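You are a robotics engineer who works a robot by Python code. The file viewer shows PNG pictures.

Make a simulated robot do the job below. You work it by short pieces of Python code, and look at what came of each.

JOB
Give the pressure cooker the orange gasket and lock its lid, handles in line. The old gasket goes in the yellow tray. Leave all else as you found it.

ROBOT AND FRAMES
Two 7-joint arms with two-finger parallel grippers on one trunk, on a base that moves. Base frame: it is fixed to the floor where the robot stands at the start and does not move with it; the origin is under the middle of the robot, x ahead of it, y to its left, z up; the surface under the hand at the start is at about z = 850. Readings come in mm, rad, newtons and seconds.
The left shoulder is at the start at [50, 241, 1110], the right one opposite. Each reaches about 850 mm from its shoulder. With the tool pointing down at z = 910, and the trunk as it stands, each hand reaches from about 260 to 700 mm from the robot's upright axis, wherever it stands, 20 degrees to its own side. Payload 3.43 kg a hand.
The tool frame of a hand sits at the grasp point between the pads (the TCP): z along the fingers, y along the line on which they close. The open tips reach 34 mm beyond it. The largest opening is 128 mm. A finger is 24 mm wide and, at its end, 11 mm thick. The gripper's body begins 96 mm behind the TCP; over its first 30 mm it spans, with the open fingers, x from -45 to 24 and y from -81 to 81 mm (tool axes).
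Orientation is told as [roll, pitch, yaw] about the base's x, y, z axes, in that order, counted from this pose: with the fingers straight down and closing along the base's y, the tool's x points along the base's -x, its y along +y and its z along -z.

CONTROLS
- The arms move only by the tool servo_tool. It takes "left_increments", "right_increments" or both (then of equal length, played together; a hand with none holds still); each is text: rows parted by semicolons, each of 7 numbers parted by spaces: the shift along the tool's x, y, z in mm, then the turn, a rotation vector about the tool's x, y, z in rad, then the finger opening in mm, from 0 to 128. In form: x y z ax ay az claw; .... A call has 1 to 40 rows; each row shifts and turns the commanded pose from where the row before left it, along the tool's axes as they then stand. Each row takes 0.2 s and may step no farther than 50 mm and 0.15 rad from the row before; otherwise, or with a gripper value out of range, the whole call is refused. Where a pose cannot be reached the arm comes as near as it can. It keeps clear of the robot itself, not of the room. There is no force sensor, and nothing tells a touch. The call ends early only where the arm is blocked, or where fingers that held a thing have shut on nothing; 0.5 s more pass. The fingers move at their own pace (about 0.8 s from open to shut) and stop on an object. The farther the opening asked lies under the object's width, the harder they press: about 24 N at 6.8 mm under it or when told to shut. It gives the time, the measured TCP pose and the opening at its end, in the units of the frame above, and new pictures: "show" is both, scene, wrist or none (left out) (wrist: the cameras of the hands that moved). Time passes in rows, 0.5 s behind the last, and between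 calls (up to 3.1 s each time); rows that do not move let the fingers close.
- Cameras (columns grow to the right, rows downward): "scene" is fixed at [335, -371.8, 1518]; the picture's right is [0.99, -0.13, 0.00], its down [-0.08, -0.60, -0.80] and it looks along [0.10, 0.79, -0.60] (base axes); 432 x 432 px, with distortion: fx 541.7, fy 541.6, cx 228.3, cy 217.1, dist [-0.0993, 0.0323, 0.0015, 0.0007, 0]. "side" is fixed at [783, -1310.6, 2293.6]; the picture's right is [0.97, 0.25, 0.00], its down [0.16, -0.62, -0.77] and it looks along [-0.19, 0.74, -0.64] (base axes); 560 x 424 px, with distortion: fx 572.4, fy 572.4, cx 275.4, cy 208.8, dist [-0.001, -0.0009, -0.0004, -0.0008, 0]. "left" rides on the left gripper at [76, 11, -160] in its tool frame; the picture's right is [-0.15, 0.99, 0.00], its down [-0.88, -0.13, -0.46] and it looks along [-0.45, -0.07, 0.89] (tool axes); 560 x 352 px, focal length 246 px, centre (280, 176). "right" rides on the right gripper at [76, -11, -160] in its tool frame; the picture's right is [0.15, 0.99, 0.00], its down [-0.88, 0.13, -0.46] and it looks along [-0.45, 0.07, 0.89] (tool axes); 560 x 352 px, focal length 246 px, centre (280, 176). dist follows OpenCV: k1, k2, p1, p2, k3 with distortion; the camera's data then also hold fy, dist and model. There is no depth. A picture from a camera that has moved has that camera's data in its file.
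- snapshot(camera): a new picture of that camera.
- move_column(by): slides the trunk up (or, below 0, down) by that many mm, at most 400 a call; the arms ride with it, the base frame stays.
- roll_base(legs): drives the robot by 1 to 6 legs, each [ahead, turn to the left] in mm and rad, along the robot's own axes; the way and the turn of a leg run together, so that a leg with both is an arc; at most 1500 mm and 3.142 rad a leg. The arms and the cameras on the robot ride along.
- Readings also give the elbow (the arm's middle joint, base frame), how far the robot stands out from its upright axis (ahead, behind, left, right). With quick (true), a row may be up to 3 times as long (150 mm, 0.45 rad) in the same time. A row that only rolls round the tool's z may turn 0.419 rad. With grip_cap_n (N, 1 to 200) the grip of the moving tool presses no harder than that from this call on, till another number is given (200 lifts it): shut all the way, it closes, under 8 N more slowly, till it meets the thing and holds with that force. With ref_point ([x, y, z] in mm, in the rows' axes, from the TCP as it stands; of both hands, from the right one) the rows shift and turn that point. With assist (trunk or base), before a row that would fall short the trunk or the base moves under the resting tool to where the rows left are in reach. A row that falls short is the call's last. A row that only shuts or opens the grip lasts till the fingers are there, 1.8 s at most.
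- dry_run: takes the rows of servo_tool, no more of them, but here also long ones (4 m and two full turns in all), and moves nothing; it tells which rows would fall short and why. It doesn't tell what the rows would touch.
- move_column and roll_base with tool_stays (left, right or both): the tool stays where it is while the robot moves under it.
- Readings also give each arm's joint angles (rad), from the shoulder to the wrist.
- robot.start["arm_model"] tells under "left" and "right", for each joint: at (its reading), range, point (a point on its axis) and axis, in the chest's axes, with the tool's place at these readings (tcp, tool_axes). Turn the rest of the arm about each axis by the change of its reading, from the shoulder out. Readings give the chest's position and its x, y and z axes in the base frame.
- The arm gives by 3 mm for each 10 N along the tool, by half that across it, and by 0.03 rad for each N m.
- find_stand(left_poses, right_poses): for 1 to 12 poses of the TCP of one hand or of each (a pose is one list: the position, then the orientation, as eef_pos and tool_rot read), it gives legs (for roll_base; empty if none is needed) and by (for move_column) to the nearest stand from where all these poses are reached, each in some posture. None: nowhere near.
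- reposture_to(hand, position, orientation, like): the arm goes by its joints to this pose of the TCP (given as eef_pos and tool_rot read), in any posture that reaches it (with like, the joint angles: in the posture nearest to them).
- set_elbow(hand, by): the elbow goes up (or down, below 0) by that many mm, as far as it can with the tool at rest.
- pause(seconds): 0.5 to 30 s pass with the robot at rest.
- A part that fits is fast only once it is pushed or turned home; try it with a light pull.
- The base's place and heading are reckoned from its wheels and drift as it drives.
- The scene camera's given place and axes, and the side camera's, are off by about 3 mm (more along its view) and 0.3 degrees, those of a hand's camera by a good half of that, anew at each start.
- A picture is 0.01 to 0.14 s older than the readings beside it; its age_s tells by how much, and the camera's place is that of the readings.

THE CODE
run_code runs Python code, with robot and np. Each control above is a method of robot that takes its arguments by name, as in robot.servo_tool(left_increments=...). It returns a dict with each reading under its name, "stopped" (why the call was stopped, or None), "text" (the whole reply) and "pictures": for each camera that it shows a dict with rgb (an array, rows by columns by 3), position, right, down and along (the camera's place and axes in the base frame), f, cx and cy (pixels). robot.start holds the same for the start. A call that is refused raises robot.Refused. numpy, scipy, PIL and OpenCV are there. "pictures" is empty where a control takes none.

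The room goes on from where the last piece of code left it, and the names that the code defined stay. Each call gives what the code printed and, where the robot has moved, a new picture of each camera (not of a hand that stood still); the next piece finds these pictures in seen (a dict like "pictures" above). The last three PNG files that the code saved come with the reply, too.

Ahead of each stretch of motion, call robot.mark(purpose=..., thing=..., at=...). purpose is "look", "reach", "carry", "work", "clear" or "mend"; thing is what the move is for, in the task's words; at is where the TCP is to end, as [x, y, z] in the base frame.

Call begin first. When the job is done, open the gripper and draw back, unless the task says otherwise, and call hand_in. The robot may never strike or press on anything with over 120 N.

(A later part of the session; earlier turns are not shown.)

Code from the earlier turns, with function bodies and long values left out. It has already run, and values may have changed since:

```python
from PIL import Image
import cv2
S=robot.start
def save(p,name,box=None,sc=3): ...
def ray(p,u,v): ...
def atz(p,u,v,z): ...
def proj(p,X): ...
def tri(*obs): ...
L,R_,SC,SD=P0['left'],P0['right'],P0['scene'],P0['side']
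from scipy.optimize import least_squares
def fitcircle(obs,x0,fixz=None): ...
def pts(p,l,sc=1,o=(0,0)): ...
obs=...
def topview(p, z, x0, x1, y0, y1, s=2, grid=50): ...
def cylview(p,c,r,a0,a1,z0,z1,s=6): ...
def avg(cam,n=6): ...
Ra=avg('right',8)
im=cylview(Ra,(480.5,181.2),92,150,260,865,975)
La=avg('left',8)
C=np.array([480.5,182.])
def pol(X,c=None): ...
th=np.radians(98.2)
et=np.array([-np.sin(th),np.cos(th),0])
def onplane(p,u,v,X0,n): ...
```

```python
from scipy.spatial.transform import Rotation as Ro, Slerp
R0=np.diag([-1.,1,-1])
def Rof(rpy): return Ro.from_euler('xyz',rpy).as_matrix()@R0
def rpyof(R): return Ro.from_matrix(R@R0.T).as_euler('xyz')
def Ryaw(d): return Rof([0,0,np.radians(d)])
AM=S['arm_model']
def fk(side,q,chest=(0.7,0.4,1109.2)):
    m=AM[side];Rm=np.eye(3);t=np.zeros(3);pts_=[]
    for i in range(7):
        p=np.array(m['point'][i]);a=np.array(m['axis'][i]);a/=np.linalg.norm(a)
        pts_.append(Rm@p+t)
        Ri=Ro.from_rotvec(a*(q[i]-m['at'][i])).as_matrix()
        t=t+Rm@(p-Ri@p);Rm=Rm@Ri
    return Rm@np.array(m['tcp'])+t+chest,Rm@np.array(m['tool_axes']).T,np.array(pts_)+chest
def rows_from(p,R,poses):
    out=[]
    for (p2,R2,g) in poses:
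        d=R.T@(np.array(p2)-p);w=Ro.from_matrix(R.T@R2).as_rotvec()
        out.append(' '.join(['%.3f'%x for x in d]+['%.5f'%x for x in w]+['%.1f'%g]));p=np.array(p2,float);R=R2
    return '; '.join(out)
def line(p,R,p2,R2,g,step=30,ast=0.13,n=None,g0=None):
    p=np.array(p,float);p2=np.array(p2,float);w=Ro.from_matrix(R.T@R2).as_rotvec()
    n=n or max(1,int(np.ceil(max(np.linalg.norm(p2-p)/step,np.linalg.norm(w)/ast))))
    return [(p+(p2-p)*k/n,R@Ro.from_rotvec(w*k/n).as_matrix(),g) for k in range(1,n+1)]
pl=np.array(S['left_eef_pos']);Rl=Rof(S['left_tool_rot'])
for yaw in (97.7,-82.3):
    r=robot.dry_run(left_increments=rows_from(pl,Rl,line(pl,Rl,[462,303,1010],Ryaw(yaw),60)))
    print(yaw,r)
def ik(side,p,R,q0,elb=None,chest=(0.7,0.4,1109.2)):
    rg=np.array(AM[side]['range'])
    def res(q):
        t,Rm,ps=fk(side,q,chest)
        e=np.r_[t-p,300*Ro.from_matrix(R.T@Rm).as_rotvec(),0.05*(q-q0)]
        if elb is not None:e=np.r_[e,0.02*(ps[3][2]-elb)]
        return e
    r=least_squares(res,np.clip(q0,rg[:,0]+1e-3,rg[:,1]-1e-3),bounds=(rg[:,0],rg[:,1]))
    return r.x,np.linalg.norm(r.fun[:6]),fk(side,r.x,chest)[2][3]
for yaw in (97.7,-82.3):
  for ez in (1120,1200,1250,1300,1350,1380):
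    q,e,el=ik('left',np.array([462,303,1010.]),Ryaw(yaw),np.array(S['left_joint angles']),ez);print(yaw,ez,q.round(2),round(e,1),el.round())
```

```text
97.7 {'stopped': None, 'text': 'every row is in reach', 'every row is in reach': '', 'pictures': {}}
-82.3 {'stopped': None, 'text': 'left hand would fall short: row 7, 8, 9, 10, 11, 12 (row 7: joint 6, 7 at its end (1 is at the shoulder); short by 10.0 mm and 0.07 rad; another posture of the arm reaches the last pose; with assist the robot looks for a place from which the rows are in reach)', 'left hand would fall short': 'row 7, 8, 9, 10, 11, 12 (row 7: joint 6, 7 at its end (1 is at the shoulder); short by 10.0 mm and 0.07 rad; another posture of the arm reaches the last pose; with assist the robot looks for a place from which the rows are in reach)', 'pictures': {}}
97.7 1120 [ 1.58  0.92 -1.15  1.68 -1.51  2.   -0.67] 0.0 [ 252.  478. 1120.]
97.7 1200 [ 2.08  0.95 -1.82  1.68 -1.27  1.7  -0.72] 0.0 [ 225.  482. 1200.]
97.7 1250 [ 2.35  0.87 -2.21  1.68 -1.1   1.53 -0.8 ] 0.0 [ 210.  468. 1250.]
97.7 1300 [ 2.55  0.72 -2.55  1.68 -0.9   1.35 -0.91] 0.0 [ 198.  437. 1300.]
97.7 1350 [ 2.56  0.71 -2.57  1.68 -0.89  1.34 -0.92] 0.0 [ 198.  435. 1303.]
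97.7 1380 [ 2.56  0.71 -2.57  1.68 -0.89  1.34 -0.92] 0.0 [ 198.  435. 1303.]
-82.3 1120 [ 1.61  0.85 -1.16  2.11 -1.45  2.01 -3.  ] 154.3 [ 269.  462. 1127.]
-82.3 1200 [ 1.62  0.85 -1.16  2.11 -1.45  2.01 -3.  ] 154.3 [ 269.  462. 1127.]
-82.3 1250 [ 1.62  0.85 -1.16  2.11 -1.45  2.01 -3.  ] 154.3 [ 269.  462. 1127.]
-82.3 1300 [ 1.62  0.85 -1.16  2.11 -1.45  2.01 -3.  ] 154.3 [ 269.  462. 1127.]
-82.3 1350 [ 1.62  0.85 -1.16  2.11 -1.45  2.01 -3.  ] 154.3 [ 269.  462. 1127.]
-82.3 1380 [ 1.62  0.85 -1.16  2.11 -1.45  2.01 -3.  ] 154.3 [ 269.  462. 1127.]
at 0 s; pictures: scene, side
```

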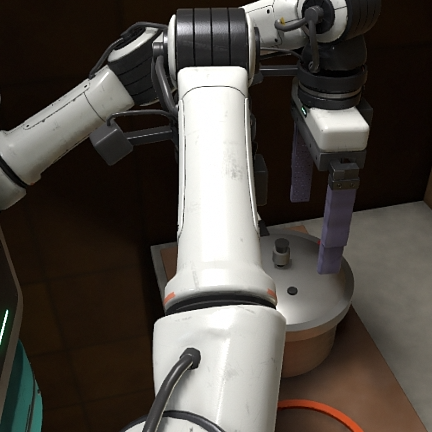

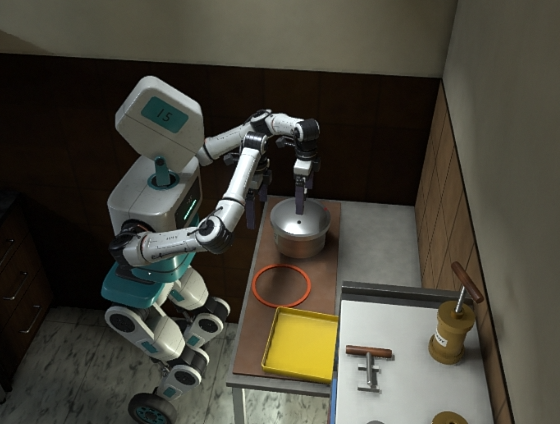

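```python
def walld(p): return (400+0.129*p[0]-p[1])/1.008
def Rz(d): return Ro.from_euler('z',d,degrees=True).as_matrix()
def Rgrip(ang,tilt):
    a=np.radians(ang);t=np.radians(tilt);er=np.array([np.cos(a),np.sin(a),0]);up=np.array([0,0,1.])
    z=-up*np.cos(t)+er*np.sin(t);x=-er*np.cos(t)-up*np.sin(t)
    return np.stack([x,np.cross(z,x),z],1)
def family(side,p,R,base=(0,0,0),col=0,q0=None,q3s=(-1.2,-1.5,-1.8,-2.1,-2.4)):
    B=Rz(base[2]);b=np.array([base[0],base[1],col]);pl_=B.T@(p-b);Rl_=B.T@R
    rg=np.array(AM[side]['range']);q0=np.array(S[side+'_joint angles'] if q0 is None else q0);out=[]
    for q3 in q3s:
        def res(q):
            t,Rm,ps=fk(side,q)
            return np.r_[t-pl_,300*Ro.from_matrix(Rl_.T@Rm).as_rotvec(),100*(q[2]-q3)]
        r=least_squares(res,q0,method='lm',max_nfev=300)
        if np.linalg.norm(r.fun)<1:
            q0=r.x;el=B@fk(side,r.x)[2][3]+b
            out.append((r.x,el,bool(np.all((r.x>rg[:,0])&(r.x<rg[:,1])))))
    return out
import time;t0=time.time()
for base,col in (((0,0,0),0),((0,0,0),110),((0,0,15),60),((-60,0,15),60),((-60,0,0),60)):
  for tilt in (0,25,40):
    for ang in (97.7,157.7):
        a=np.radians(ang);rr=125-25*np.sin(np.radians(tilt))
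        p=np.r_[C+rr*np.array([np.cos(a),np.sin(a)]),1008]
        f=family('left',p,Rgrip(ang,tilt),base,col,q0=[1.8,.6,-1.3,1.4,-1.3,1.9,-0.5])
        print(base,col,tilt,ang,[(round(walld(el)-64),round(q[5],2),'' if ok else 'X') for q,el,ok in f])
print(time.time()-t0)
```

```text
(0, 0, 0) 0 0 97.7 [(-111, np.float64(1.97), ''), (-118, np.float64(1.84), ''), (-118, np.float64(1.71), ''), (-110, np.float64(1.58), ''), (-92, np.float64(1.43), '')]
(0, 0, 0) 0 0 157.7 [(-115, np.float64(1.93), ''), (-122, np.float64(1.78), ''), (-122, np.float64(1.65), ''), (-114, np.float64(1.5), ''), (-93, np.float64(1.33), '')]
(0, 0, 0) 0 25 97.7 [(-43, np.float64(2.32), 'X'), (-53, np.float64(2.14), 'X'), (-51, np.float64(1.97), ''), (-38, np.float64(1.79), ''), (-8, np.float64(1.59), '')]
(0, 0, 0) 0 25 157.7 [(-43, np.float64(2.26), 'X'), (-53, np.float64(2.1), 'X'), (-51, np.float64(1.95), ''), (-38, np.float64(1.8), ''), (-7, np.float64(1.64), '')]
(0, 0, 0) 0 40 97.7 [(0, np.float64(2.52), 'X'), (-11, np.float64(2.34), 'X'), (-9, np.float64(2.15), 'X'), (8, np.float64(1.95), ''), (43, np.float64(1.72), '')]
(0, 0, 0) 0 40 157.7 [(-1, np.float64(2.45), 'X'), (-11, np.float64(2.29), 'X'), (-9, np.float64(2.15), 'X'), (7, np.float64(2.01), 'X'), (38, np.float64(1.88), '')]
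(0, 0, 0) 110 0 97.7 [(-124, np.float64(1.77), ''), (-128, np.float64(1.64), ''), (-127, np.float64(1.52), ''), (-119, np.float64(1.38), ''), (-101, np.float64(1.22), '')]
(0, 0, 0) 110 0 157.7 [(-125, np.float64(1.78), ''), (-131, np.float64(1.64), ''), (-129, np.float64(1.49), ''), (-120, np.float64(1.34), ''), (-98, np.float64(1.14), '')]
(0, 0, 0) 110 25 97.7 [(-52, np.float64(2.17), 'X'), (-60, np.float64(2.0), ''), (-57, np.float64(1.83), ''), (-42, np.float64(1.65), ''), (-11, np.float64(1.43), '')]
(0, 0, 0) 110 25 157.7 [(-51, np.float64(2.14), 'X'), (-60, np.float64(1.96), ''), (-57, np.float64(1.79), ''), (-42, np.float64(1.62), ''), (-9, np.float64(1.43), '')]
(0, 0, 0) 110 40 97.7 [(-4, np.float64(2.39), 'X'), (-14, np.float64(2.22), 'X'), (-10, np.float64(2.04), 'X'), (9, np.float64(1.83), ''), (46, np.float64(1.6), '')]
(0, 0, 0) 110 40 157.7 [(-6, np.float64(2.34), 'X'), (-14, np.float64(2.16), 'X'), (-11, np.float64(2.0), ''), (6, np.float64(1.84), ''), (39, np.float64(1.68), '')]
(0, 0, 15) 60 0 97.7 [(-89, np.float64(1.89), ''), (-97, np.float64(1.71), ''), (-93, np.float64(1.54), ''), (-76, np.float64(1.38), ''), (-42, np.float64(1.21), '')]
(0, 0, 15) 60 0 157.7 [(-103, np.float64(1.89), ''), (-113, np.float64(1.68), ''), (-107, np.float64(1.47), ''), (-84, np.float64(1.26), ''), (-36, np.float64(1.04), '')]
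(0, 0, 15) 60 25 97.7 [(-17, np.float64(2.2), 'X'), (-29, np.float64(2.02), 'X'), (-23, np.float64(1.82), ''), (-2, np.float64(1.62), ''), (39, np.float64(1.41), '')]
(0, 0, 15) 60 25 157.7 [(-19, np.float64(2.26), 'X'), (-31, np.float64(2.06), 'X'), (-25, np.float64(1.86), ''), (-2, np.float64(1.68), ''), (41, np.float64(1.52), '')]
(0, 0, 15) 60 40 97.7 [(29, np.float64(2.37), 'X'), (16, np.float64(2.2), 'X'), (21, np.float64(2.01), 'X'), (44, np.float64(1.8), ''), (85, np.float64(1.58), '')]
(0, 0, 15) 60 40 157.7 [(35, np.float64(2.46), 'X'), (25, np.float64(2.29), 'X'), (29, np.float64(2.12), 'X'), (48, np.float64(1.98), ''), (81, np.float64(1.85), '')]
(-60, 0, 15) 60 0 97.7 [(-46, np.float64(1.86), ''), (-54, np.float64(1.71), ''), (-50, np.float64(1.57), ''), (-35, np.float64(1.43), ''), (-8, np.float64(1.31), '')]
(-60, 0, 15) 60 0 157.7 [(-80, np.float64(1.9), ''), (-90, np.float64(1.69), ''), (-84, np.float64(1.49), ''), (-62, np.float64(1.29), ''), (-18, np.float64(1.1), '')]
(-60, 0, 15) 60 25 97.7 [(26, np.float64(2.09), 'X'), (17, np.float64(1.95), ''), (21, np.float64(1.8), ''), (37, np.float64(1.65), ''), (65, np.float64(1.5), '')]
(-60, 0, 15) 60 25 157.7 [(20, np.float64(2.26), 'X'), (11, np.float64(2.09), 'X'), (15, np.float64(1.94), ''), (33, np.float64(1.79), ''), (64, np.float64(1.67), '')]
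(-60, 0, 15) 60 40 97.7 [(73, np.float64(2.18), 'X'), (65, np.float64(2.08), 'X'), (68, np.float64(1.95), ''), (83, np.float64(1.81), ''), (108, np.float64(1.67), '')]
(-60, 0, 15) 60 40 157.7 [(105, np.float64(2.4), 'X'), (100, np.float64(2.32), 'X'), (102, np.float64(2.23), 'X'), (110, np.float64(2.15), 'X'), (122, np.float64(2.09), 'X')]
(-60, 0, 0) 60 0 97.7 [(-90, np.float64(1.87), ''), (-96, np.float64(1.73), ''), (-95, np.float64(1.6), ''), (-86, np.float64(1.46), ''), (-64, np.float64(1.31), '')]
(-60, 0, 0) 60 0 157.7 [(-105, np.float64(1.87), ''), (-112, np.float64(1.71), ''), (-111, np.float64(1.56), ''), (-101, np.float64(1.4), ''), (-75, np.float64(1.21), '')]
(-60, 0, 0) 60 25 97.7 [(-20, np.float64(2.18), 'X'), (-29, np.float64(2.03), 'X'), (-27, np.float64(1.87), ''), (-13, np.float64(1.69), ''), (16, np.float64(1.51), '')]
(-60, 0, 0) 60 25 157.7 [(-22, np.float64(2.24), 'X'), (-31, np.float64(2.07), 'X'), (-29, np.float64(1.91), ''), (-14, np.float64(1.75), ''), (16, np.float64(1.6), '')]
(-60, 0, 0) 60 40 97.7 [(24, np.float64(2.35), 'X'), (15, np.float64(2.21), 'X'), (18, np.float64(2.04), 'X'), (34, np.float64(1.86), ''), (65, np.float64(1.67), '')]
(-60, 0, 0) 60 40 157.7 [(31, np.float64(2.44), 'X'), (23, np.float64(2.28), 'X'), (26, np.float64(2.14), 'X'), (40, np.float64(2.01), 'X'), (66, np.float64(1.88), '')]
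2.1866462230682373
at 0 s; pictures: none, as the robot has not moved
```

```python
Sa=avg('side',6)
save(np.clip(255*(Sa['rgb']/255)**0.6,0,255),'s.png',box=(0,60,300,424),sc=3)
print(atz(SD,150,410,100),atz(SD,185,385,150),atz(SD,45,300,100))
for base,col in (((60,-130,5),60),((80,-160,10),60),((100,-180,10),60),((40,-160,10),60),((0,-120,10),60)):
  for tilt in (0,20,30):
    o=[]
    for ang in (97.7,157.7):
        a=np.radians(ang);rr=125-25*np.sin(np.radians(tilt))
        p=np.r_[C+rr*np.array([np.cos(a),np.sin(a)]),1008]
        f=family('left',p,Rgrip(ang,tilt),base,col,q0=[1.8,.6,-1.3,1.4,-1.3,1.9,-0.5],q3s=(-1.2,-1.6,-2.0))
        o.append([(round(walld(el)-64),round(float(q[5]),2),'' if ok else 'X') for q,el,ok in f])
    print(base,col,tilt,o)
  sh=Rz(base[2])@np.array([50,-241,1110+col])+[base[0],base[1],0]
  print('  right dist',[round(np.linalg.norm(np.array(w)-sh)) for w in ([480,90,1240],[430,105,1240],[620,-370,1140],[470,-138,1130])])
```

```text
[ -58.25373151 -180.66615605  100.        ] [ 56.58333251 -60.12600892 150.        ] [-820.35919358  246.90582787  100.        ]
(60, -130, 5) 60 0 [[(-47, 1.84, ''), (-49, 1.73, ''), (-47, 1.61, '')], [(-66, 1.81, ''), (-67, 1.74, ''), (-66, 1.66, '')]]
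(60, -130, 5) 60 20 [[(-20, 2.08, 'X'), (-24, 1.92, ''), (-19, 1.75, '')], [(-25, 2.14, 'X'), (-29, 1.98, ''), (-24, 1.83, '')]]
(60, -130, 5) 60 30 [[(-1, 2.21, 'X'), (-7, 2.03, 'X'), (0, 1.85, '')], [(-1, 2.29, 'X'), (-6, 2.11, 'X'), (1, 1.93, '')]]
  right dist [578, 562, 490, 410]
(80, -160, 10) 60 0 [[(-22, 1.85, ''), (-24, 1.72, ''), (-21, 1.59, '')], [(-43, 1.82, ''), (-44, 1.73, ''), (-42, 1.65, '')]]
(80, -160, 10) 60 20 [[(0, 2.06, 'X'), (-4, 1.89, ''), (2, 1.72, '')], [(-6, 2.16, 'X'), (-10, 1.99, ''), (-4, 1.83, '')]]
(80, -160, 10) 60 30 [[(16, 2.18, 'X'), (10, 2.0, ''), (18, 1.81, '')], [(17, 2.31, 'X'), (11, 2.12, 'X'), (19, 1.94, '')]]
  right dist [574, 562, 450, 392]
(100, -180, 10) 60 0 [[(-10, 1.84, ''), (-11, 1.73, ''), (-8, 1.62, '')], [(-27, 1.81, ''), (-27, 1.76, ''), (-26, 1.71, '')]]
(100, -180, 10) 60 20 [[(8, 2.04, 'X'), (5, 1.89, ''), (10, 1.74, '')], [(2, 2.15, 'X'), (-1, 2.01, 'X'), (3, 1.87, '')]]
(100, -180, 10) 60 30 [[(21, 2.16, 'X'), (17, 2.0, ''), (23, 1.83, '')], [(22, 2.3, 'X'), (18, 2.13, 'X'), (24, 1.96, '')]]
  right dist [581, 571, 432, 391]
(40, -160, 10) 60 0 [[(-8, 1.86, ''), (-11, 1.71, ''), (-6, 1.56, '')], [(-37, 1.83, ''), (-38, 1.71, ''), (-35, 1.59, '')]]
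(40, -160, 10) 60 20 [[(16, 2.05, 'X'), (11, 1.87, ''), (19, 1.68, '')], [(8, 2.18, 'X'), (3, 2.0, ''), (11, 1.81, '')]]
(40, -160, 10) 60 30 [[(33, 2.16, 'X'), (26, 1.97, ''), (36, 1.77, '')], [(34, 2.33, 'X'), (28, 2.13, 'X'), (37, 1.94, '')]]
  right dist [596, 581, 490, 423]
(0, -120, 10) 60 0 [[(-22, 1.87, ''), (-27, 1.69, ''), (-19, 1.52, '')], [(-54, 1.86, ''), (-58, 1.68, ''), (-52, 1.51, '')]]
(0, -120, 10) 60 20 [[(11, 2.06, 'X'), (4, 1.87, ''), (14, 1.66, '')], [(2, 2.19, 'X'), (-5, 1.98, ''), (5, 1.77, '')]]
(0, -120, 10) 60 30 [[(32, 2.17, 'X'), (23, 1.97, ''), (35, 1.75, '')], [(33, 2.34, 'X'), (25, 2.12, 'X'), (37, 1.91, '')]]
  right dist [590, 571, 530, 435]
at 0 s; pictures: s.png
```

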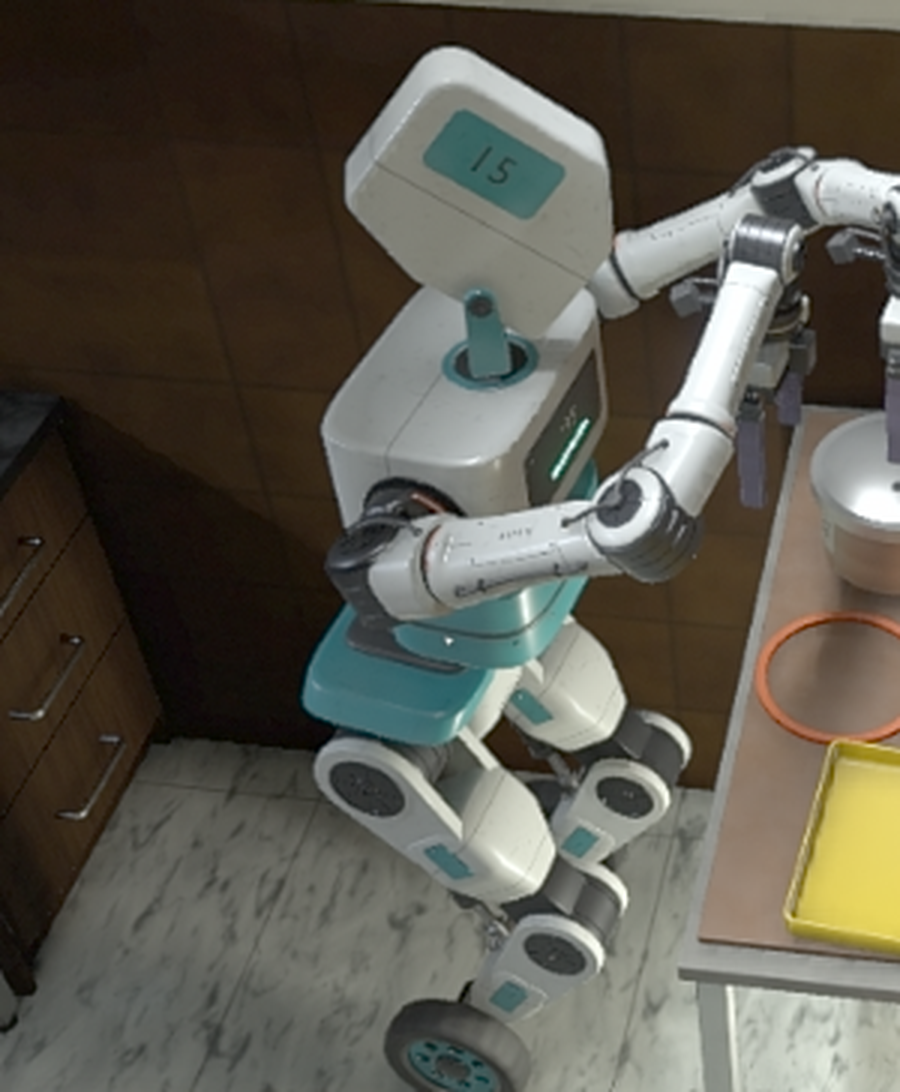

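```python
def gpose(ang,tilt,c=None,dz=0):
    c=C if c is None else c
    t=np.radians(tilt);a=np.radians(ang)
    rc=108+20*np.tan(t);r=rc+12*np.cos(t)-34*np.sin(t);z=969+12*np.sin(t)+34*np.cos(t)
    return np.r_[np.array(c)[:2]+r*np.array([np.cos(a),np.sin(a)]),z+dz],Rgrip(ang,tilt)
for base,col in (((0,0,28),0),((0,0,28),80),((0,0,33),0),((0,0,33),80),((0,0,37),80)):
  for tilt in (10,20,28):
    print(base,col,tilt)
    for nm,(p,R) in dict(hov=gpose(97.7,tilt,dz=100),g=gpose(97.7,tilt),o=gpose(157.7,tilt),lift=gpose(157.7,tilt,dz=50),hold=gpose(185,tilt,(560,290),50)).items():
        f=family('left',p,R,base,col,q0=[1.8,.3,-1.5,1.0,-1.3,1.9,-0.5],q3s=(-1.3,-1.7,-2.1,-2.4))
        print('    ',nm,[(round(walld(el)-64),round(float(q[5]),2),'' if ok else 'X') for q,el,ok in f],round(f[0][0][3],2) if f else None)
```

```text
(0, 0, 28) 0 10
     hov [(27, 2.06, 'X'), (30, 1.9, ''), (48, 1.77, ''), (71, 1.69, '')] 0.71
     g [(-12, 1.96, ''), (-11, 1.75, ''), (14, 1.55, ''), (48, 1.42, '')] 1.0
     o [(-39, 2.03, 'X'), (-37, 1.75, ''), (2, 1.5, ''), (56, 1.36, '')] 1.38
     lift [(-30, 2.07, 'X'), (-25, 1.82, ''), (13, 1.6, ''), (64, 1.48, '')] 1.29
     hold [(10, 2.08, 'X'), (11, 1.92, ''), (30, 1.79, ''), (53, 1.72, '')] 0.75
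(0, 0, 28) 0 20
     hov [(51, 2.12, 'X'), (54, 1.97, ''), (73, 1.82, ''), (96, 1.73, '')] 0.7
     g [(15, 2.05, 'X'), (15, 1.84, ''), (41, 1.62, ''), (75, 1.48, '')] 0.98
     o [(1, 2.19, 'X'), (1, 1.94, ''), (34, 1.72, ''), (78, 1.6, '')] 1.16
     lift [(11, 2.23, 'X'), (14, 2.01, 'X'), (46, 1.82, ''), (86, 1.72, '')] 1.07
     hold [] None
(0, 0, 28) 0 28
     hov [(70, 2.17, 'X'), (73, 2.01, 'X'), (91, 1.86, ''), (114, 1.76, '')] 0.69
     g [(36, 2.12, 'X'), (36, 1.91, ''), (62, 1.69, ''), (96, 1.55, '')] 0.95
     o [(35, 2.3, 'X'), (35, 2.09, 'X'), (61, 1.9, ''), (96, 1.8, '')] 0.96
     lift [(47, 2.36, 'X'), (49, 2.17, 'X'), (73, 2.01, 'X'), (103, 1.92, '')] 0.86
     hold [] None
(0, 0, 28) 80 10
     hov [(-7, 1.98, ''), (-6, 1.78, ''), (19, 1.58, ''), (51, 1.47, '')] 0.96
     g [(-23, 1.88, ''), (-26, 1.65, ''), (-1, 1.42, ''), (36, 1.27, '')] 1.1
     o [(-45, 1.97, ''), (-48, 1.67, ''), (-12, 1.38, ''), (44, 1.19, '')] 1.46
     lift [(-42, 2.01, 'X'), (-42, 1.71, ''), (-4, 1.45, ''), (52, 1.29, '')] 1.42
     hold [(-14, 1.98, ''), (-15, 1.79, ''), (7, 1.61, ''), (36, 1.52, '')] 0.93
(0, 0, 28) 80 20
     hov [(19, 2.07, 'X'), (20, 1.86, ''), (45, 1.66, ''), (78, 1.53, '')] 0.94
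     g [(5, 1.99, ''), (2, 1.76, ''), (27, 1.52, ''), (64, 1.35, '')] 1.06
     o [(-6, 2.12, 'X'), (-10, 1.85, ''), (21, 1.6, ''), (68, 1.44, '')] 1.23
     lift [(-3, 2.16, 'X'), (-4, 1.9, ''), (29, 1.67, ''), (74, 1.54, '')] 1.2
     hold [(54, 2.1, 'X'), (53, 2.01, ''), (62, 1.92, ''), (73, 1.87, '')] 0.46
(0, 0, 28) 80 28
     hov [(40, 2.13, 'X'), (41, 1.93, ''), (66, 1.72, ''), (98, 1.58, '')] 0.91
     g [(29, 2.06, 'X'), (25, 1.84, ''), (50, 1.6, ''), (86, 1.43, '')] 1.02
     o [(28, 2.23, 'X'), (24, 1.99, ''), (49, 1.78, ''), (86, 1.65, '')] 1.03
     lift [(31, 2.28, 'X'), (29, 2.05, 'X'), (56, 1.85, ''), (92, 1.74, '')] 1.0
     hold [] None
(0, 0, 33) 0 10
     hov [(71, 2.01, 'X'), (73, 1.92, ''), (83, 1.84, ''), (95, 1.79, '')] 0.43
     g [(13, 1.93, ''), (15, 1.75, ''), (37, 1.57, ''), (66, 1.47, '')] 0.83
     o [(-24, 2.03, 'X'), (-20, 1.75, ''), (21, 1.51, ''), (74, 1.39, '')] 1.27
     lift [(-13, 2.07, 'X'), (-7, 1.82, ''), (33, 1.62, ''), (82, 1.51, '')] 1.18
     hold [(52, 2.06, 'X'), (53, 1.96, ''), (64, 1.88, ''), (77, 1.83, '')] 0.48
(0, 0, 33) 0 20
     hov [(96, 2.05, 'X'), (98, 1.96, ''), (108, 1.87, ''), (118, 1.82, 'X')] 0.4
     g [(40, 2.01, ''), (41, 1.82, ''), (63, 1.64, ''), (92, 1.53, '')] 0.8
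     o [(20, 2.18, 'X'), (22, 1.95, ''), (53, 1.75, ''), (94, 1.65, '')] 1.02
     lift [(32, 2.23, 'X'), (36, 2.03, 'X'), (66, 1.86, ''), (102, 1.77, '')] 0.92
     hold [] None
(0, 0, 33) 0 28
     hov [(115, 2.07, 'X'), (117, 1.99, 'X'), (126, 1.9, 'X'), (136, 1.85, 'X')] 0.38
     g [(62, 2.06, 'X'), (62, 1.89, ''), (84, 1.71, ''), (111, 1.59, 'X')] 0.77
     o [(60, 2.3, 'X'), (61, 2.11, 'X'), (83, 1.95, ''), (111, 1.87, 'X')] 0.79
     lift [(76, 2.35, 'X'), (78, 2.2, 'X'), (97, 2.07, 'X'), (120, 2.0, 'X')] 0.66
     hold [] None
(0, 0, 33) 80 10
     hov [(20, 1.95, ''), (22, 1.77, ''), (43, 1.61, ''), (70, 1.52, '')] 0.78
     g [(0, 1.86, ''), (-2, 1.65, ''), (21, 1.44, ''), (53, 1.31, '')] 0.94
     o [(-30, 1.98, ''), (-33, 1.67, ''), (5, 1.39, ''), (61, 1.22, '')] 1.35
     lift [(-27, 2.01, 'X'), (-26, 1.72, ''), (14, 1.46, ''), (69, 1.32, '')] 1.31
     hold [(15, 1.97, ''), (15, 1.81, ''), (33, 1.67, ''), (56, 1.59, '')] 0.74
(0, 0, 33) 80 20
     hov [(46, 2.02, 'X'), (48, 1.85, ''), (69, 1.68, ''), (95, 1.57, '')] 0.76
     g [(28, 1.94, ''), (26, 1.74, ''), (48, 1.53, ''), (80, 1.39, '')] 0.9
     o [(12, 2.12, 'X'), (9, 1.86, ''), (39, 1.62, ''), (83, 1.49, '')] 1.1
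     lift [(15, 2.16, 'X'), (15, 1.91, ''), (47, 1.7, ''), (90, 1.58, '')] 1.06
     hold [] None
(0, 0, 33) 80 28
     hov [(67, 2.07, 'X'), (69, 1.91, ''), (89, 1.74, ''), (114, 1.62, 'X')] 0.73
     g [(52, 2.0, ''), (49, 1.82, ''), (71, 1.61, ''), (101, 1.47, '')] 0.86
     o [(51, 2.22, 'X'), (47, 2.01, 'X'), (70, 1.82, ''), (101, 1.71, '')] 0.87
     lift [(55, 2.27, 'X'), (54, 2.07, 'X'), (77, 1.9, ''), (107, 1.8, 'X')] 0.83
     hold [] None
(0, 0, 37) 80 10
     hov [(49, 1.92, ''), (51, 1.78, ''), (67, 1.66, ''), (86, 1.59, '')] 0.6
     g [(22, 1.83, ''), (21, 1.65, ''), (41, 1.47, ''), (67, 1.36, '')] 0.79
     o [(-17, 1.98, ''), (-19, 1.67, ''), (19, 1.4, ''), (74, 1.25, '')] 1.26
     lift [(-14, 2.01, ''), (-12, 1.72, ''), (29, 1.48, ''), (83, 1.35, '')] 1.21
     hold [(48, 1.95, ''), (49, 1.84, ''), (60, 1.74, ''), (75, 1.68, '')] 0.52
(0, 0, 37) 80 20
     hov [(75, 1.97, ''), (77, 1.84, ''), (92, 1.71, 'X'), (110, 1.63, 'X')] 0.56
     g [(51, 1.9, ''), (49, 1.73, ''), (68, 1.55, ''), (93, 1.43, 'X')] 0.75
     o [(29, 2.11, 'X'), (26, 1.87, ''), (55, 1.65, ''), (94, 1.53, 'X')] 0.99
     lift [(33, 2.15, 'X'), (33, 1.92, ''), (63, 1.73, ''), (101, 1.63, 'X')] 0.95
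     hold [] None
(0, 0, 37) 80 28
     hov [(97, 2.0, 'X'), (99, 1.88, 'X'), (113, 1.76, 'X'), (129, 1.68, 'X')] 0.53
     g [(75, 1.94, ''), (73, 1.79, ''), (90, 1.62, 'X'), (114, 1.5, 'X')] 0.7
     o [(73, 2.2, 'X'), (71, 2.03, 'X'), (89, 1.87, 'X'), (113, 1.78, 'X')] 0.72
     lift [(79, 2.25, 'X'), (79, 2.09, 'X'), (97, 1.95, 'X'), (120, 1.87, 'X')] 0.67
     hold [] None
at 0 s; pictures: none, as the robot has not moved
```

```python
last=dict(S)
def upd(r,pr=True):
    for k,v in r.items():
        if k not in('pictures','text'):last[k]=v
    if pr:
        print('stopped:',r['stopped'])
        for k in ('t','left_eef_pos','left_tool_rot','left_opening','left_joint angles','left_elbow','right_eef_pos','right_tool_rot','right_opening','right_joint angles','right_elbow','robot x, y, heading','chest position'):
            if k in r:print(' ',k,r[k])
        print('  elbow-wall',round(walld(last['left_elbow'])-64))
    return r
def cur(side): return np.array(last[side+'_eef_pos'],float),Rof(last[side+'_tool_rot'])
def go(left=None,right=None,dry=False,**kw):
    a={}
    if left is not None:a['left_increments']=rows_from(*cur('left'),left)
    if right is not None:a['right_increments']=rows_from(*cur('right'),right)
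    if dry:
        r=robot.dry_run(**a);print('dry:',r['text']);return 'every row is in reach' in r['text']
    return upd(robot.servo_tool(**a,**kw))
def ease(p,R,p2,R2,g,n):
    p=np.array(p,float);p2=np.array(p2,float);w=Ro.from_matrix(R.T@R2).as_rotvec()
    ss=[0.5*k/n+0.25*(1-np.cos(np.pi*k/n)) for k in range(1,n+1)]
    return [(p+(p2-p)*s,R@Ro.from_rotvec(w*s).as_matrix(),g) for s in ss]
H=34;TILT=20
ph,Rh=gpose(97.7,TILT,dz=95)
pw,Rw=np.array([490,-70,1060.]),Rof([np.radians(25),0,0])
B=Rz(-H)
robot.mark(purpose='reach',thing='lid handle of the pressure cooker',at=ph.round().tolist())
upd(robot.move_column(by=90))
Lp=ease(*cur('left'),B@ph,B@Rh,64,12);Rp=ease(*cur('right'),B@pw,B@Rw,40,12)
if go(Lp,Rp,dry=True): r=go(Lp,Rp);print(r['text'])
```

```text
stopped: None
  t 1.6
  left_eef_pos [501.7, 126.8, 1227.8]
  left_tool_rot [-0.001, 0.0, 0.001]
  left_opening 128.2
  left_joint angles [2.044, 0.339, -1.466, 1.134, -1.253, 1.986, -2.253]
  left_elbow [313.3, 325.0, 1335.3]
  right_eef_pos [371.1, 22.9, 1227.6]
  right_tool_rot [0.003, 0.0, 0.001]
  right_opening 128.0
  right_joint angles [1.981, 0.07, -1.196, 1.398, -1.199, 2.009, -1.651]
  right_elbow [330.3, -245.8, 1330.1]
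  robot x, y, heading [0.4, 3.5, -0.002]
  chest position [-0.4, 0.1, 1199.3]
  elbow-wall 50
dry: every row is in reach
stopped: None
  t 4.5
  left_eef_pos [549.8, -15.6, 1100.5]
  left_tool_rot [0.004, -0.352, 1.112]
  left_opening 64.6
  left_joint angles [1.962, -0.258, -1.881, 0.737, -1.33, 1.754, -1.122]
  left_elbow [325.4, 142.4, 1304.4]
  right_eef_pos [367.9, -332.1, 1061.3]
  right_tool_rot [0.435, 0.0, -0.596]
  right_opening 39.6
  right_joint angles [1.634, 1.62, -1.354, 2.159, -1.241, 1.407, -1.983]
  right_elbow [55.5, -551.9, 1200.9]
  robot x, y, heading [0.4, 3.5, -0.002]
  chest position [0.1, 0.1, 1199.0]
  elbow-wall 233
t: 4.5
left_eef_pos: [549.8, -15.6, 1100.5]
left_tool_rot: [0.004, -0.352, 1.112]
left_opening: 64.6
left_joint angles: [1.962, -0.258, -1.881, 0.737, -1.33, 1.754, -1.122]
left_elbow: [325.4, 142.4, 1304.4]
right_eef_pos: [367.9, -332.1, 1061.3]
right_tool_rot: [0.435, 0.0, -0.596]
right_opening: 39.6
right_joint angles: [1.634, 1.62, -1.354, 2.159, -1.241, 1.407, -1.983]
right_elbow: [55.5, -551.9, 1200.9]
left joints allow a turn about the tool's z of: [1.745, -2.618]
right joints allow a turn about the tool's z of: [4.887, -0.873]
trunk travel left (down, up): [-371.0, 30.0]
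robot x, y, heading: [0.4, 3.5, -0.002]
stands out: [605.0, 280.0, 303.0, 613.0]
chest position: [0.1, 0.1, 1199.0]
chest axes: [[1.0, 0.0, 0.0], [0.0, 1.0, 0.0], [0.0, 0.0, 1.0]]
at 5 s; pictures: scene, right, left, side
```

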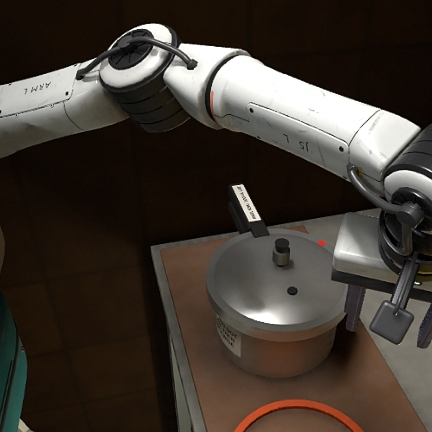

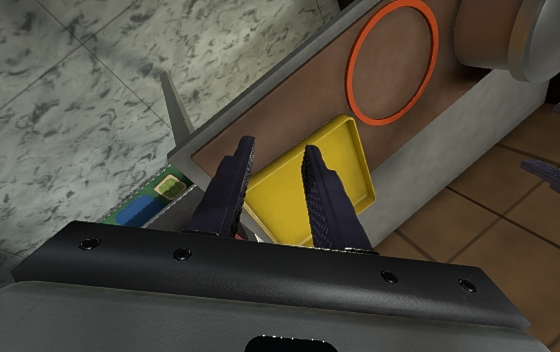

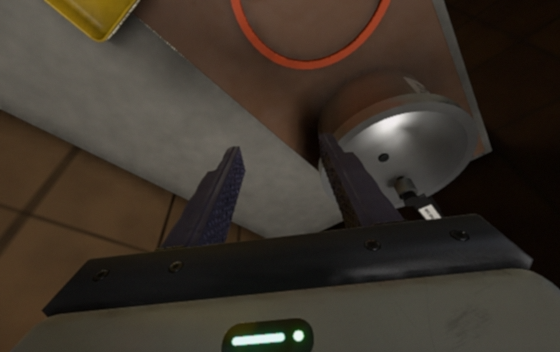

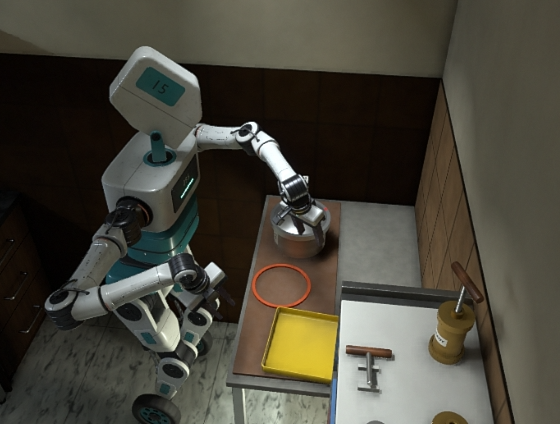

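```python
SC0=avg('scene',6);P1=dict(seen)
save(np.clip(255*(SC0['rgb']/255)**0.7,0,255),'sc.png',box=(190,170,370,390),sc=5)
r=upd(robot.roll_base(legs=[[0,float(np.radians(H))]]))
```

```text
stopped: None
  t 7.8
  left_eef_pos [462.7, 298.0, 1100.8]
  left_tool_rot [0.004, -0.35, 1.708]
  left_opening 64.6
  left_joint angles [1.826, -0.237, -1.562, 0.742, -1.679, 1.888, -1.11]
  left_elbow [196.0, 313.5, 1272.9]
  right_eef_pos [490.3, -66.0, 1061.6]
  right_tool_rot [0.432, 0.0, 0.006]
  right_opening 39.6
  right_joint angles [1.632, 1.621, -1.354, 2.162, -1.243, 1.407, -1.983]
  right_elbow [354.4, -422.1, 1203.9]
  robot x, y, heading [1.4, -3.9, 0.604]
  chest position [0.4, -0.4, 1199.2]
  elbow-wall 47
at 8 s; pictures: scene, right, left, side, sc.png
```

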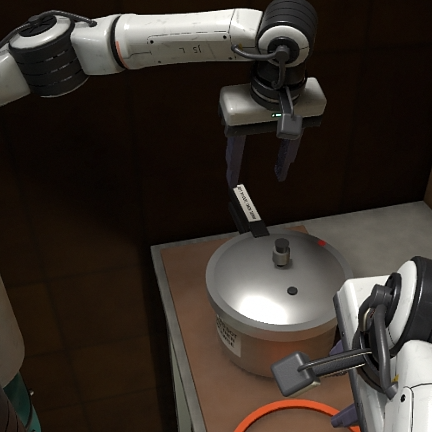

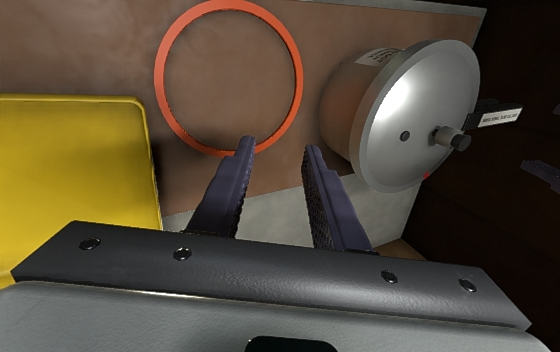

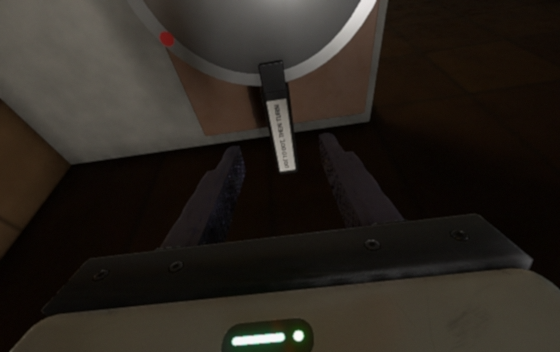

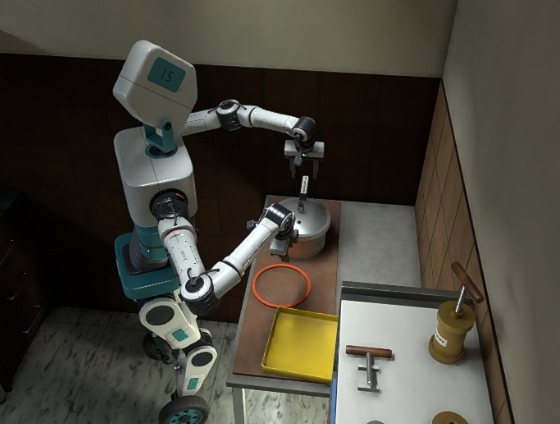

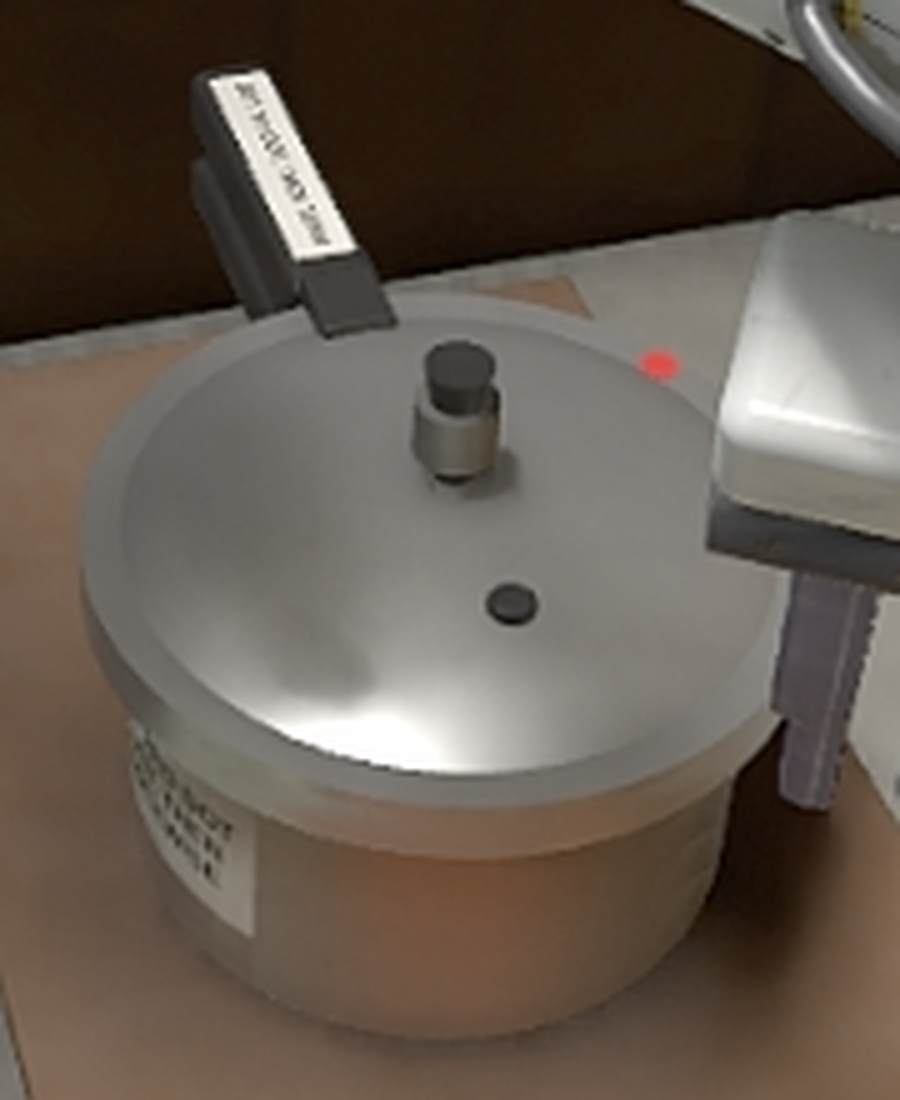

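```python
L2=avg('left',5);R2=avg('right',5)
def gam(p,g=0.6): return np.clip(255*(np.asarray(p['rgb'],float)/255)**g,0,255)
save(gam(L2),'l.png',box=(120,0,400,190),sc=5)
save(gam(R2),'r.png',box=(310,25,540,205),sc=6)
r=upd(robot.snapshot(camera='side'))
for tilt in (20,24,28):
    print(tilt)
    for nm,(p,R) in dict(g=gpose(97.7,tilt),m=gpose(127.7,tilt),o=gpose(157.7,tilt),lift=gpose(157.7,tilt,dz=50)).items():
        f=family('left',p,R,(0,0,34.3),90,q0=[1.8,.3,-1.5,1.0,-1.3,1.9,-0.5],q3s=(-1.5,-1.7,-1.9,-2.1))
        print('    ',nm,[(round(walld(el)-64),round(float(q[5]),2),round(float(q[1]),2),'' if ok else 'X') for q,el,ok in f],round(f[0][0][3],2) if f else None)
```

```text
stopped: None
  elbow-wall 47
20
     g [(30, 1.83, -0.2, ''), (32, 1.73, -0.2, ''), (39, 1.62, -0.22, ''), (53, 1.52, -0.26, '')] 0.86
     m [(14, 1.96, -0.14, ''), (16, 1.84, -0.15, ''), (25, 1.73, -0.17, ''), (42, 1.61, -0.22, '')] 1.0
     o [(11, 1.98, -0.13, ''), (13, 1.85, -0.14, ''), (24, 1.73, -0.17, ''), (43, 1.62, -0.22, '')] 1.07
     lift [(15, 2.02, -0.14, 'X'), (19, 1.9, -0.15, ''), (31, 1.79, -0.18, ''), (50, 1.69, -0.23, '')] 1.04
24
     g [(42, 1.86, -0.24, ''), (43, 1.76, -0.24, ''), (51, 1.66, -0.26, ''), (64, 1.56, -0.3, '')] 0.84
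     m [(33, 2.02, -0.21, 'X'), (35, 1.91, -0.21, ''), (43, 1.8, -0.23, ''), (58, 1.69, -0.28, '')] 0.91
     o [(31, 2.04, -0.2, 'X'), (32, 1.93, -0.2, ''), (42, 1.82, -0.23, ''), (58, 1.72, -0.28, '')] 0.96
     lift [(35, 2.09, -0.21, 'X'), (38, 1.98, -0.21, ''), (48, 1.88, -0.24, ''), (65, 1.79, -0.28, '')] 0.92
28
     g [(54, 1.89, -0.28, ''), (56, 1.8, -0.28, ''), (63, 1.7, -0.3, ''), (76, 1.6, -0.34, '')] 0.81
     m [(53, 2.06, -0.27, 'X'), (54, 1.96, -0.27, ''), (62, 1.86, -0.3, ''), (75, 1.77, -0.34, '')] 0.82
     o [(53, 2.11, -0.27, 'X'), (54, 2.01, -0.27, ''), (61, 1.91, -0.3, ''), (75, 1.82, -0.34, '')] 0.83
     lift [(57, 2.16, -0.28, 'X'), (59, 2.06, -0.28, 'X'), (68, 1.97, -0.31, ''), (81, 1.9, -0.35, '')] 0.8
at 8 s; pictures: l.png, r.png
```

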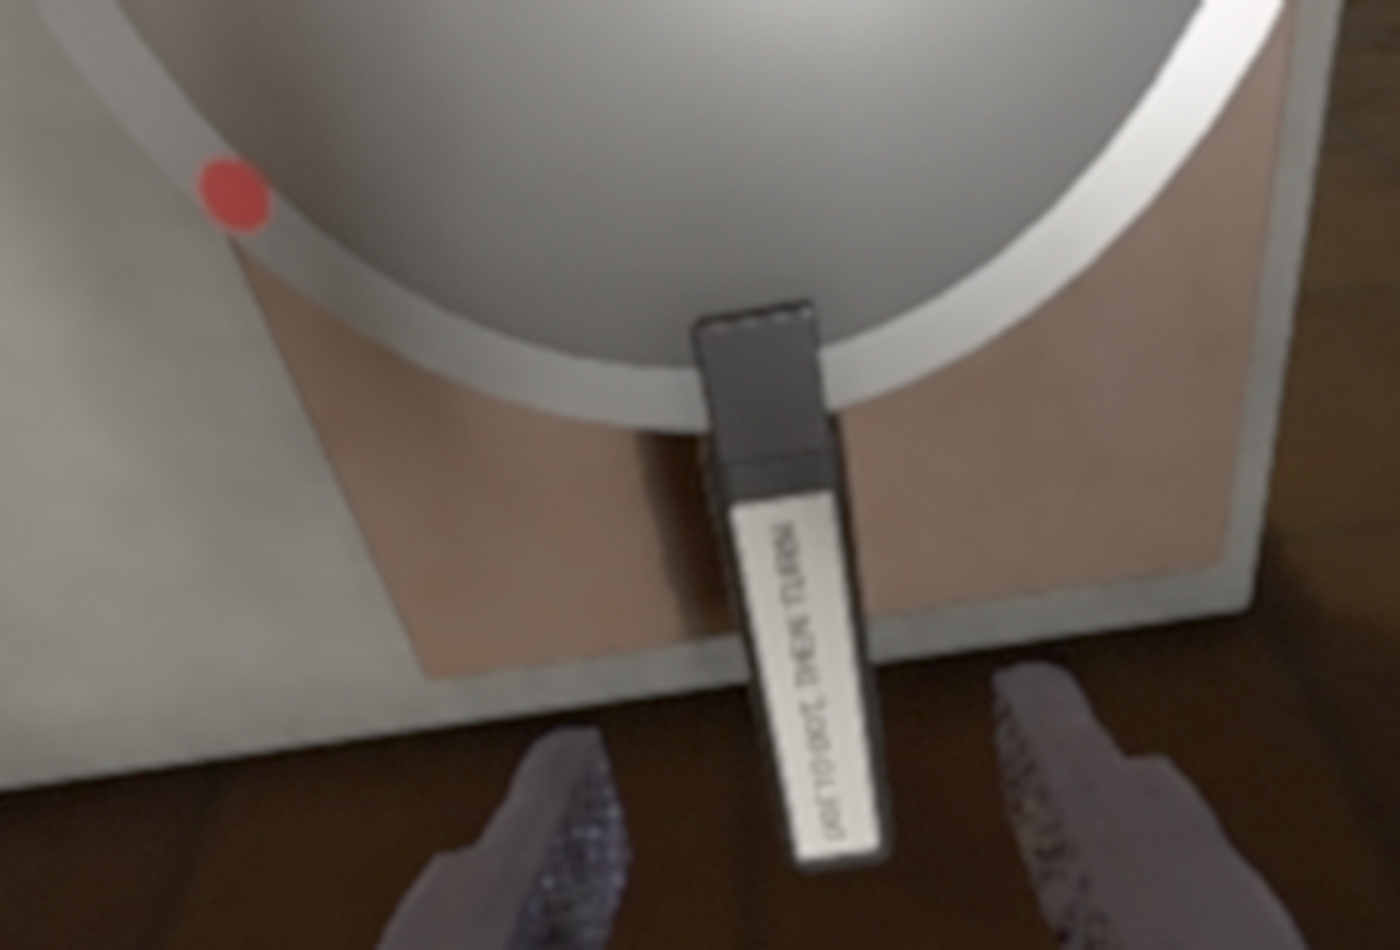

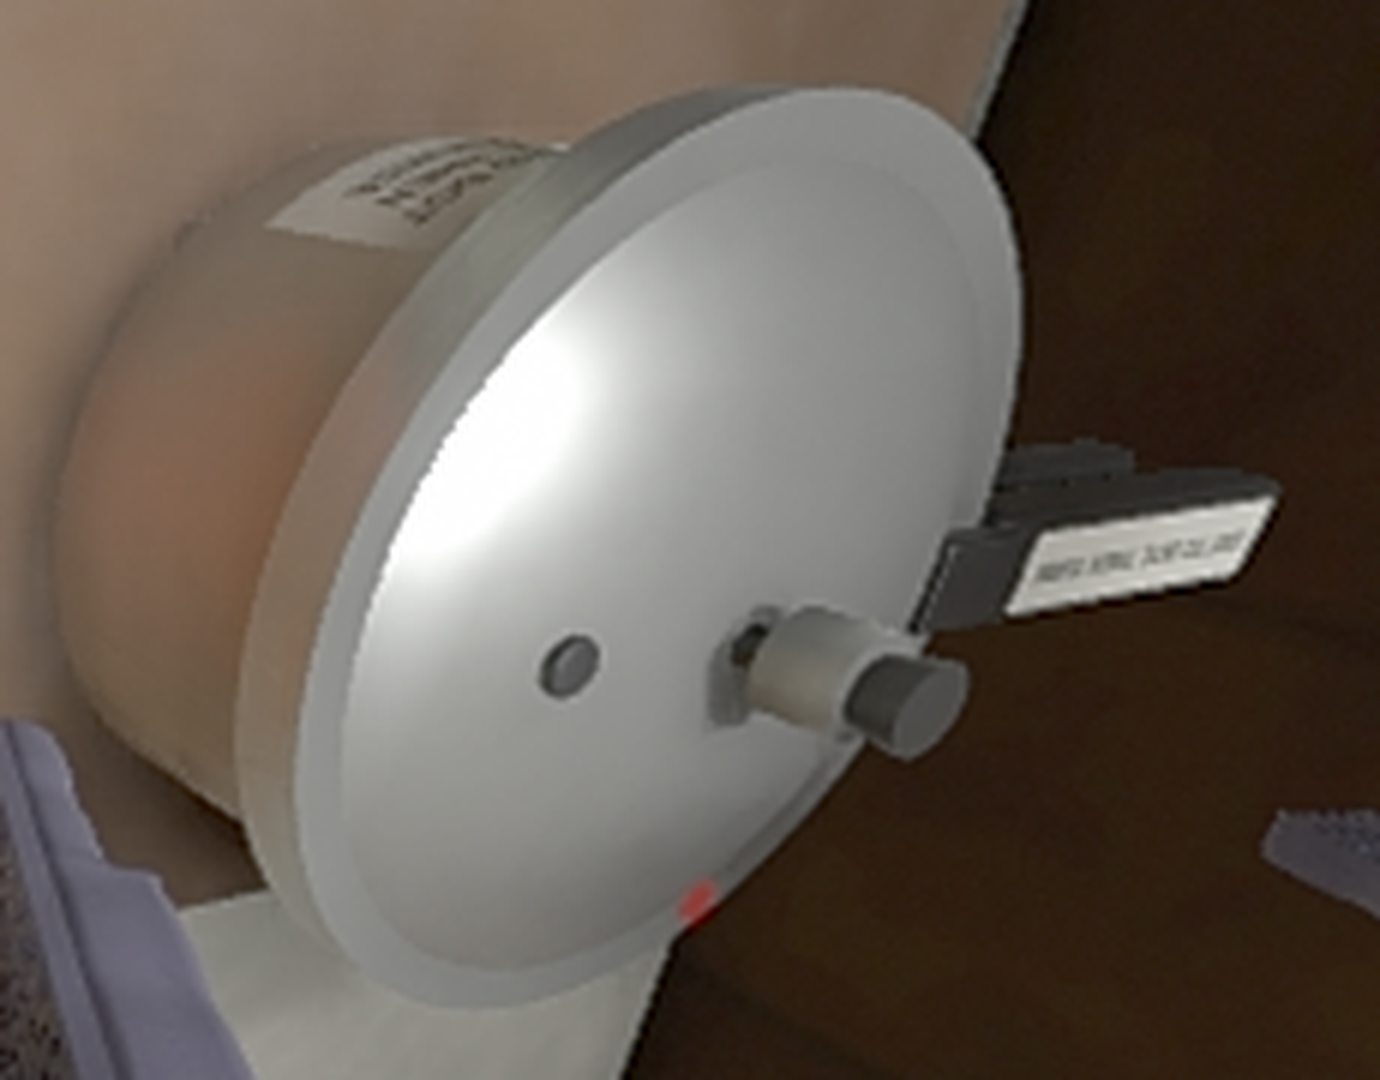

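```python
l=lambda u,v:(L2,120+u/5,v/5);rr_=lambda u,v:(R2,310+u/6,25+v/6);sc_=lambda u,v:(SC0,190+u/5,170+v/5);l0=lambda u,v:(L,380+u/7,v/7)
for n,o in dict(l1=[l(832,492),rr_(1040,537),sc_(297,259),l0(335,380)],l2=[l(731,505),rr_(1005,614),sc_(358,251),l0(338,518)],l3=[l(878,848),rr_(1274,497),sc_(209,77),l0(1062,162)],l4=[l(800,860),rr_(1228,574),sc_(263,72),l0(1045,315)],dot=[l(235,195),rr_(699,904),sc_(659,365)]).items():
    print(n,'LR',tri(*o[:2]),'LS',tri(o[0],o[2]),'all',tri(*o),'L@1000',atz(*o[0],1000).round(1))
print('knob',tri(rr_(928,712),sc_(460,364),(L,832/2.5,255/2.5)),atz(*rr_(928,712),1041))
ol=[l(*p) for p in [(45,20),(130,135),(300,297),(450,380),(600,424),(690,431),(850,410),(1000,340),(1150,205),(1280,15)]]
orr=[rr_(*p) for p in [(296,740),(335,565),(450,345),(600,180),(830,88),(950,120),(1022,300),(1003,450),(800,810),(600,975),(480,1008),(360,950)]]
print('rim LR',fitcircle(ol+orr,[480,183,105,985]))
for z in (983,986,989):print(z,'L',fitcircle(ol,[480,183,105],z)[0],'R',fitcircle(orr,[480,183,105],z)[0],'L0',fitcircle(pts(L,[(592,215),(620,100),(690,12),(1000,70),(1030,200),(1000,290),(800,427),(700,403),(620,320)],2.5),[480,183,105],z)[0])
osk=[rr_(*p) for p in [(235,740),(265,565),(350,380),(440,250),(570,145),(250,860)]]
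for z in (966,970,974):print('skirt',z,[pol(atz(*o,z))[0] for o in osk])
```

```text
l1 LR (array([451.8, 302.1, 994.7]), [1.7, 1.7]) LS (array([453.3, 301.5, 992.9]), [3.7, 3.7]) all (array([453.1, 299.5, 995.1]), [3.8, 0.4, 3.8, 0.7]) L@1000 [ 450.5  299.6 1000. ]
l2 LR (array([472.3, 304.8, 994.5]), [1.3, 1.3]) LS (array([474.2, 306.3, 989.8]), [3.4, 3.4]) all (array([473.7, 302.7, 994.2]), [3.4, 1.0, 3.8, 0.5]) L@1000 [ 471.   301.9 1000. ]
l3 LR (array([436.5, 407.1, 995.2]), [1.1, 1.1]) LS (array([ 438.9,  397. , 1001.7]), [3.6, 3.6]) all (array([438.4, 401. , 997.9]), [3.6, 1.4, 3.9, 0.2]) L@1000 [ 436.1  402.7 1000. ]
l4 LR (array([458.1, 412.5, 993.3]), [1.8, 1.8]) LS (array([459.1, 408. , 994.6]), [3.8, 3.8]) all (array([459.4, 407.5, 994.7]), [4.0, 0.2, 3.5, 0.4]) L@1000 [ 456.7  406.2 1000. ]
dot LR (array([557.5, 247.5, 985.8]), [1.8, 1.8]) LS (array([561.2, 250.7, 976.6]), [2.1, 2.1]) all (array([559.2, 247.5, 983.4]), [2.8, 2.4, 3.4]) L@1000 [ 550.5  243.2 1000. ]
knob (array([ 479.6,  182.5, 1045.2]), [1.4, 2.3, 1.3]) [ 481.41560271  194.55719562 1041.        ]
rim LR (array([477.3, 186.7, 107.3, 984.4]), array([-1. , -0.5,  0.1, -0.4, -0.2, -0.1,  0.7,  0.9,  0.3,  0.2,  0.5,
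        0.5,  0.4,  0.4, -2.2, -1. ,  0.4,  1.2, -1.9,  1.3,  1.7, -1.4]))
983 L [476.7 187.5 107.5] R [478.1 188.7 108. ] L0 [479.  183.1 105.7]
986 L [476.6 187.3 106.1] R [477.3 184.1 106.6] L0 [478.5 182.7 104.6]
989 L [476.6 187.1 104.8] R [476.4 179.6 105.1] L0 [477.9 182.2 103.6]
skirt 966 [103.8, 103.6, 104.2, 106.5, 106.2, 105.4]
skirt 970 [106.9, 107.4, 108.0, 109.7, 108.4, 107.3]
skirt 974 [110.0, 111.2, 111.7, 113.0, 110.7, 109.4]
at 8 s; pictures: none, as the robot has not moved
```

```python
C=np.array([477.,187.]);A0=97.8;TILT=24
def gpose(ang,tilt=24,c=None,dz=0):
    c=C if c is None else c
    t=np.radians(tilt);a=np.radians(ang)
    rc=109.5+20*np.tan(t);r=rc+12*np.cos(t)-34*np.sin(t);z=966.5+12*np.sin(t)+34*np.cos(t)
    return np.r_[np.array(c)[:2]+r*np.array([np.cos(a),np.sin(a)]),z+dz],Rgrip(ang,tilt)
pg,Rg=gpose(A0);print(pg)
robot.mark(purpose='reach',thing='lid handle of the pressure cooker',at=pg.round().tolist())
Lp=ease(*cur('left'),*gpose(A0,dz=40),50,3)+line(*gpose(A0,dz=40),pg,Rg,50,n=3)
if go(Lp,dry=True): r=go(Lp,show='both')
save(gam(r['pictures']['left']),'l.png',box=(160,60,400,240),sc=5)
save(gam(r['pictures']['scene']),'sc.png',box=(200,150,320,270),sc=8)
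save(gam(robot.snapshot(camera='right')['pictures']['right']),'r.png',box=(430,70,560,170),sc=9)
```

```text
[ 461.31968424  301.46909665 1002.44138528]
dry: every row is in reach
stopped: None
  t 9.4
  left_eef_pos [460.3, 301.5, 1001.9]
  left_tool_rot [0.003, -0.419, 1.712]
  left_opening 50.6
  left_joint angles [1.665, -0.218, -1.681, 0.86, -1.763, 1.773, -0.991]
  left_elbow [196.4, 322.6, 1227.6]
  right_eef_pos [490.3, -66.0, 1061.3]
  right_tool_rot [0.432, 0.0, 0.006]
  right_opening 39.6
  right_joint angles [1.632, 1.621, -1.354, 2.162, -1.243, 1.405, -1.981]
  right_elbow [354.4, -422.1, 1203.9]
  robot x, y, heading [1.4, -3.9, 0.604]
  chest position [0.3, 0.1, 1199.2]
  elbow-wall 38
at 9 s; pictures: scene, left, side, l.png, sc.png, r.png
```

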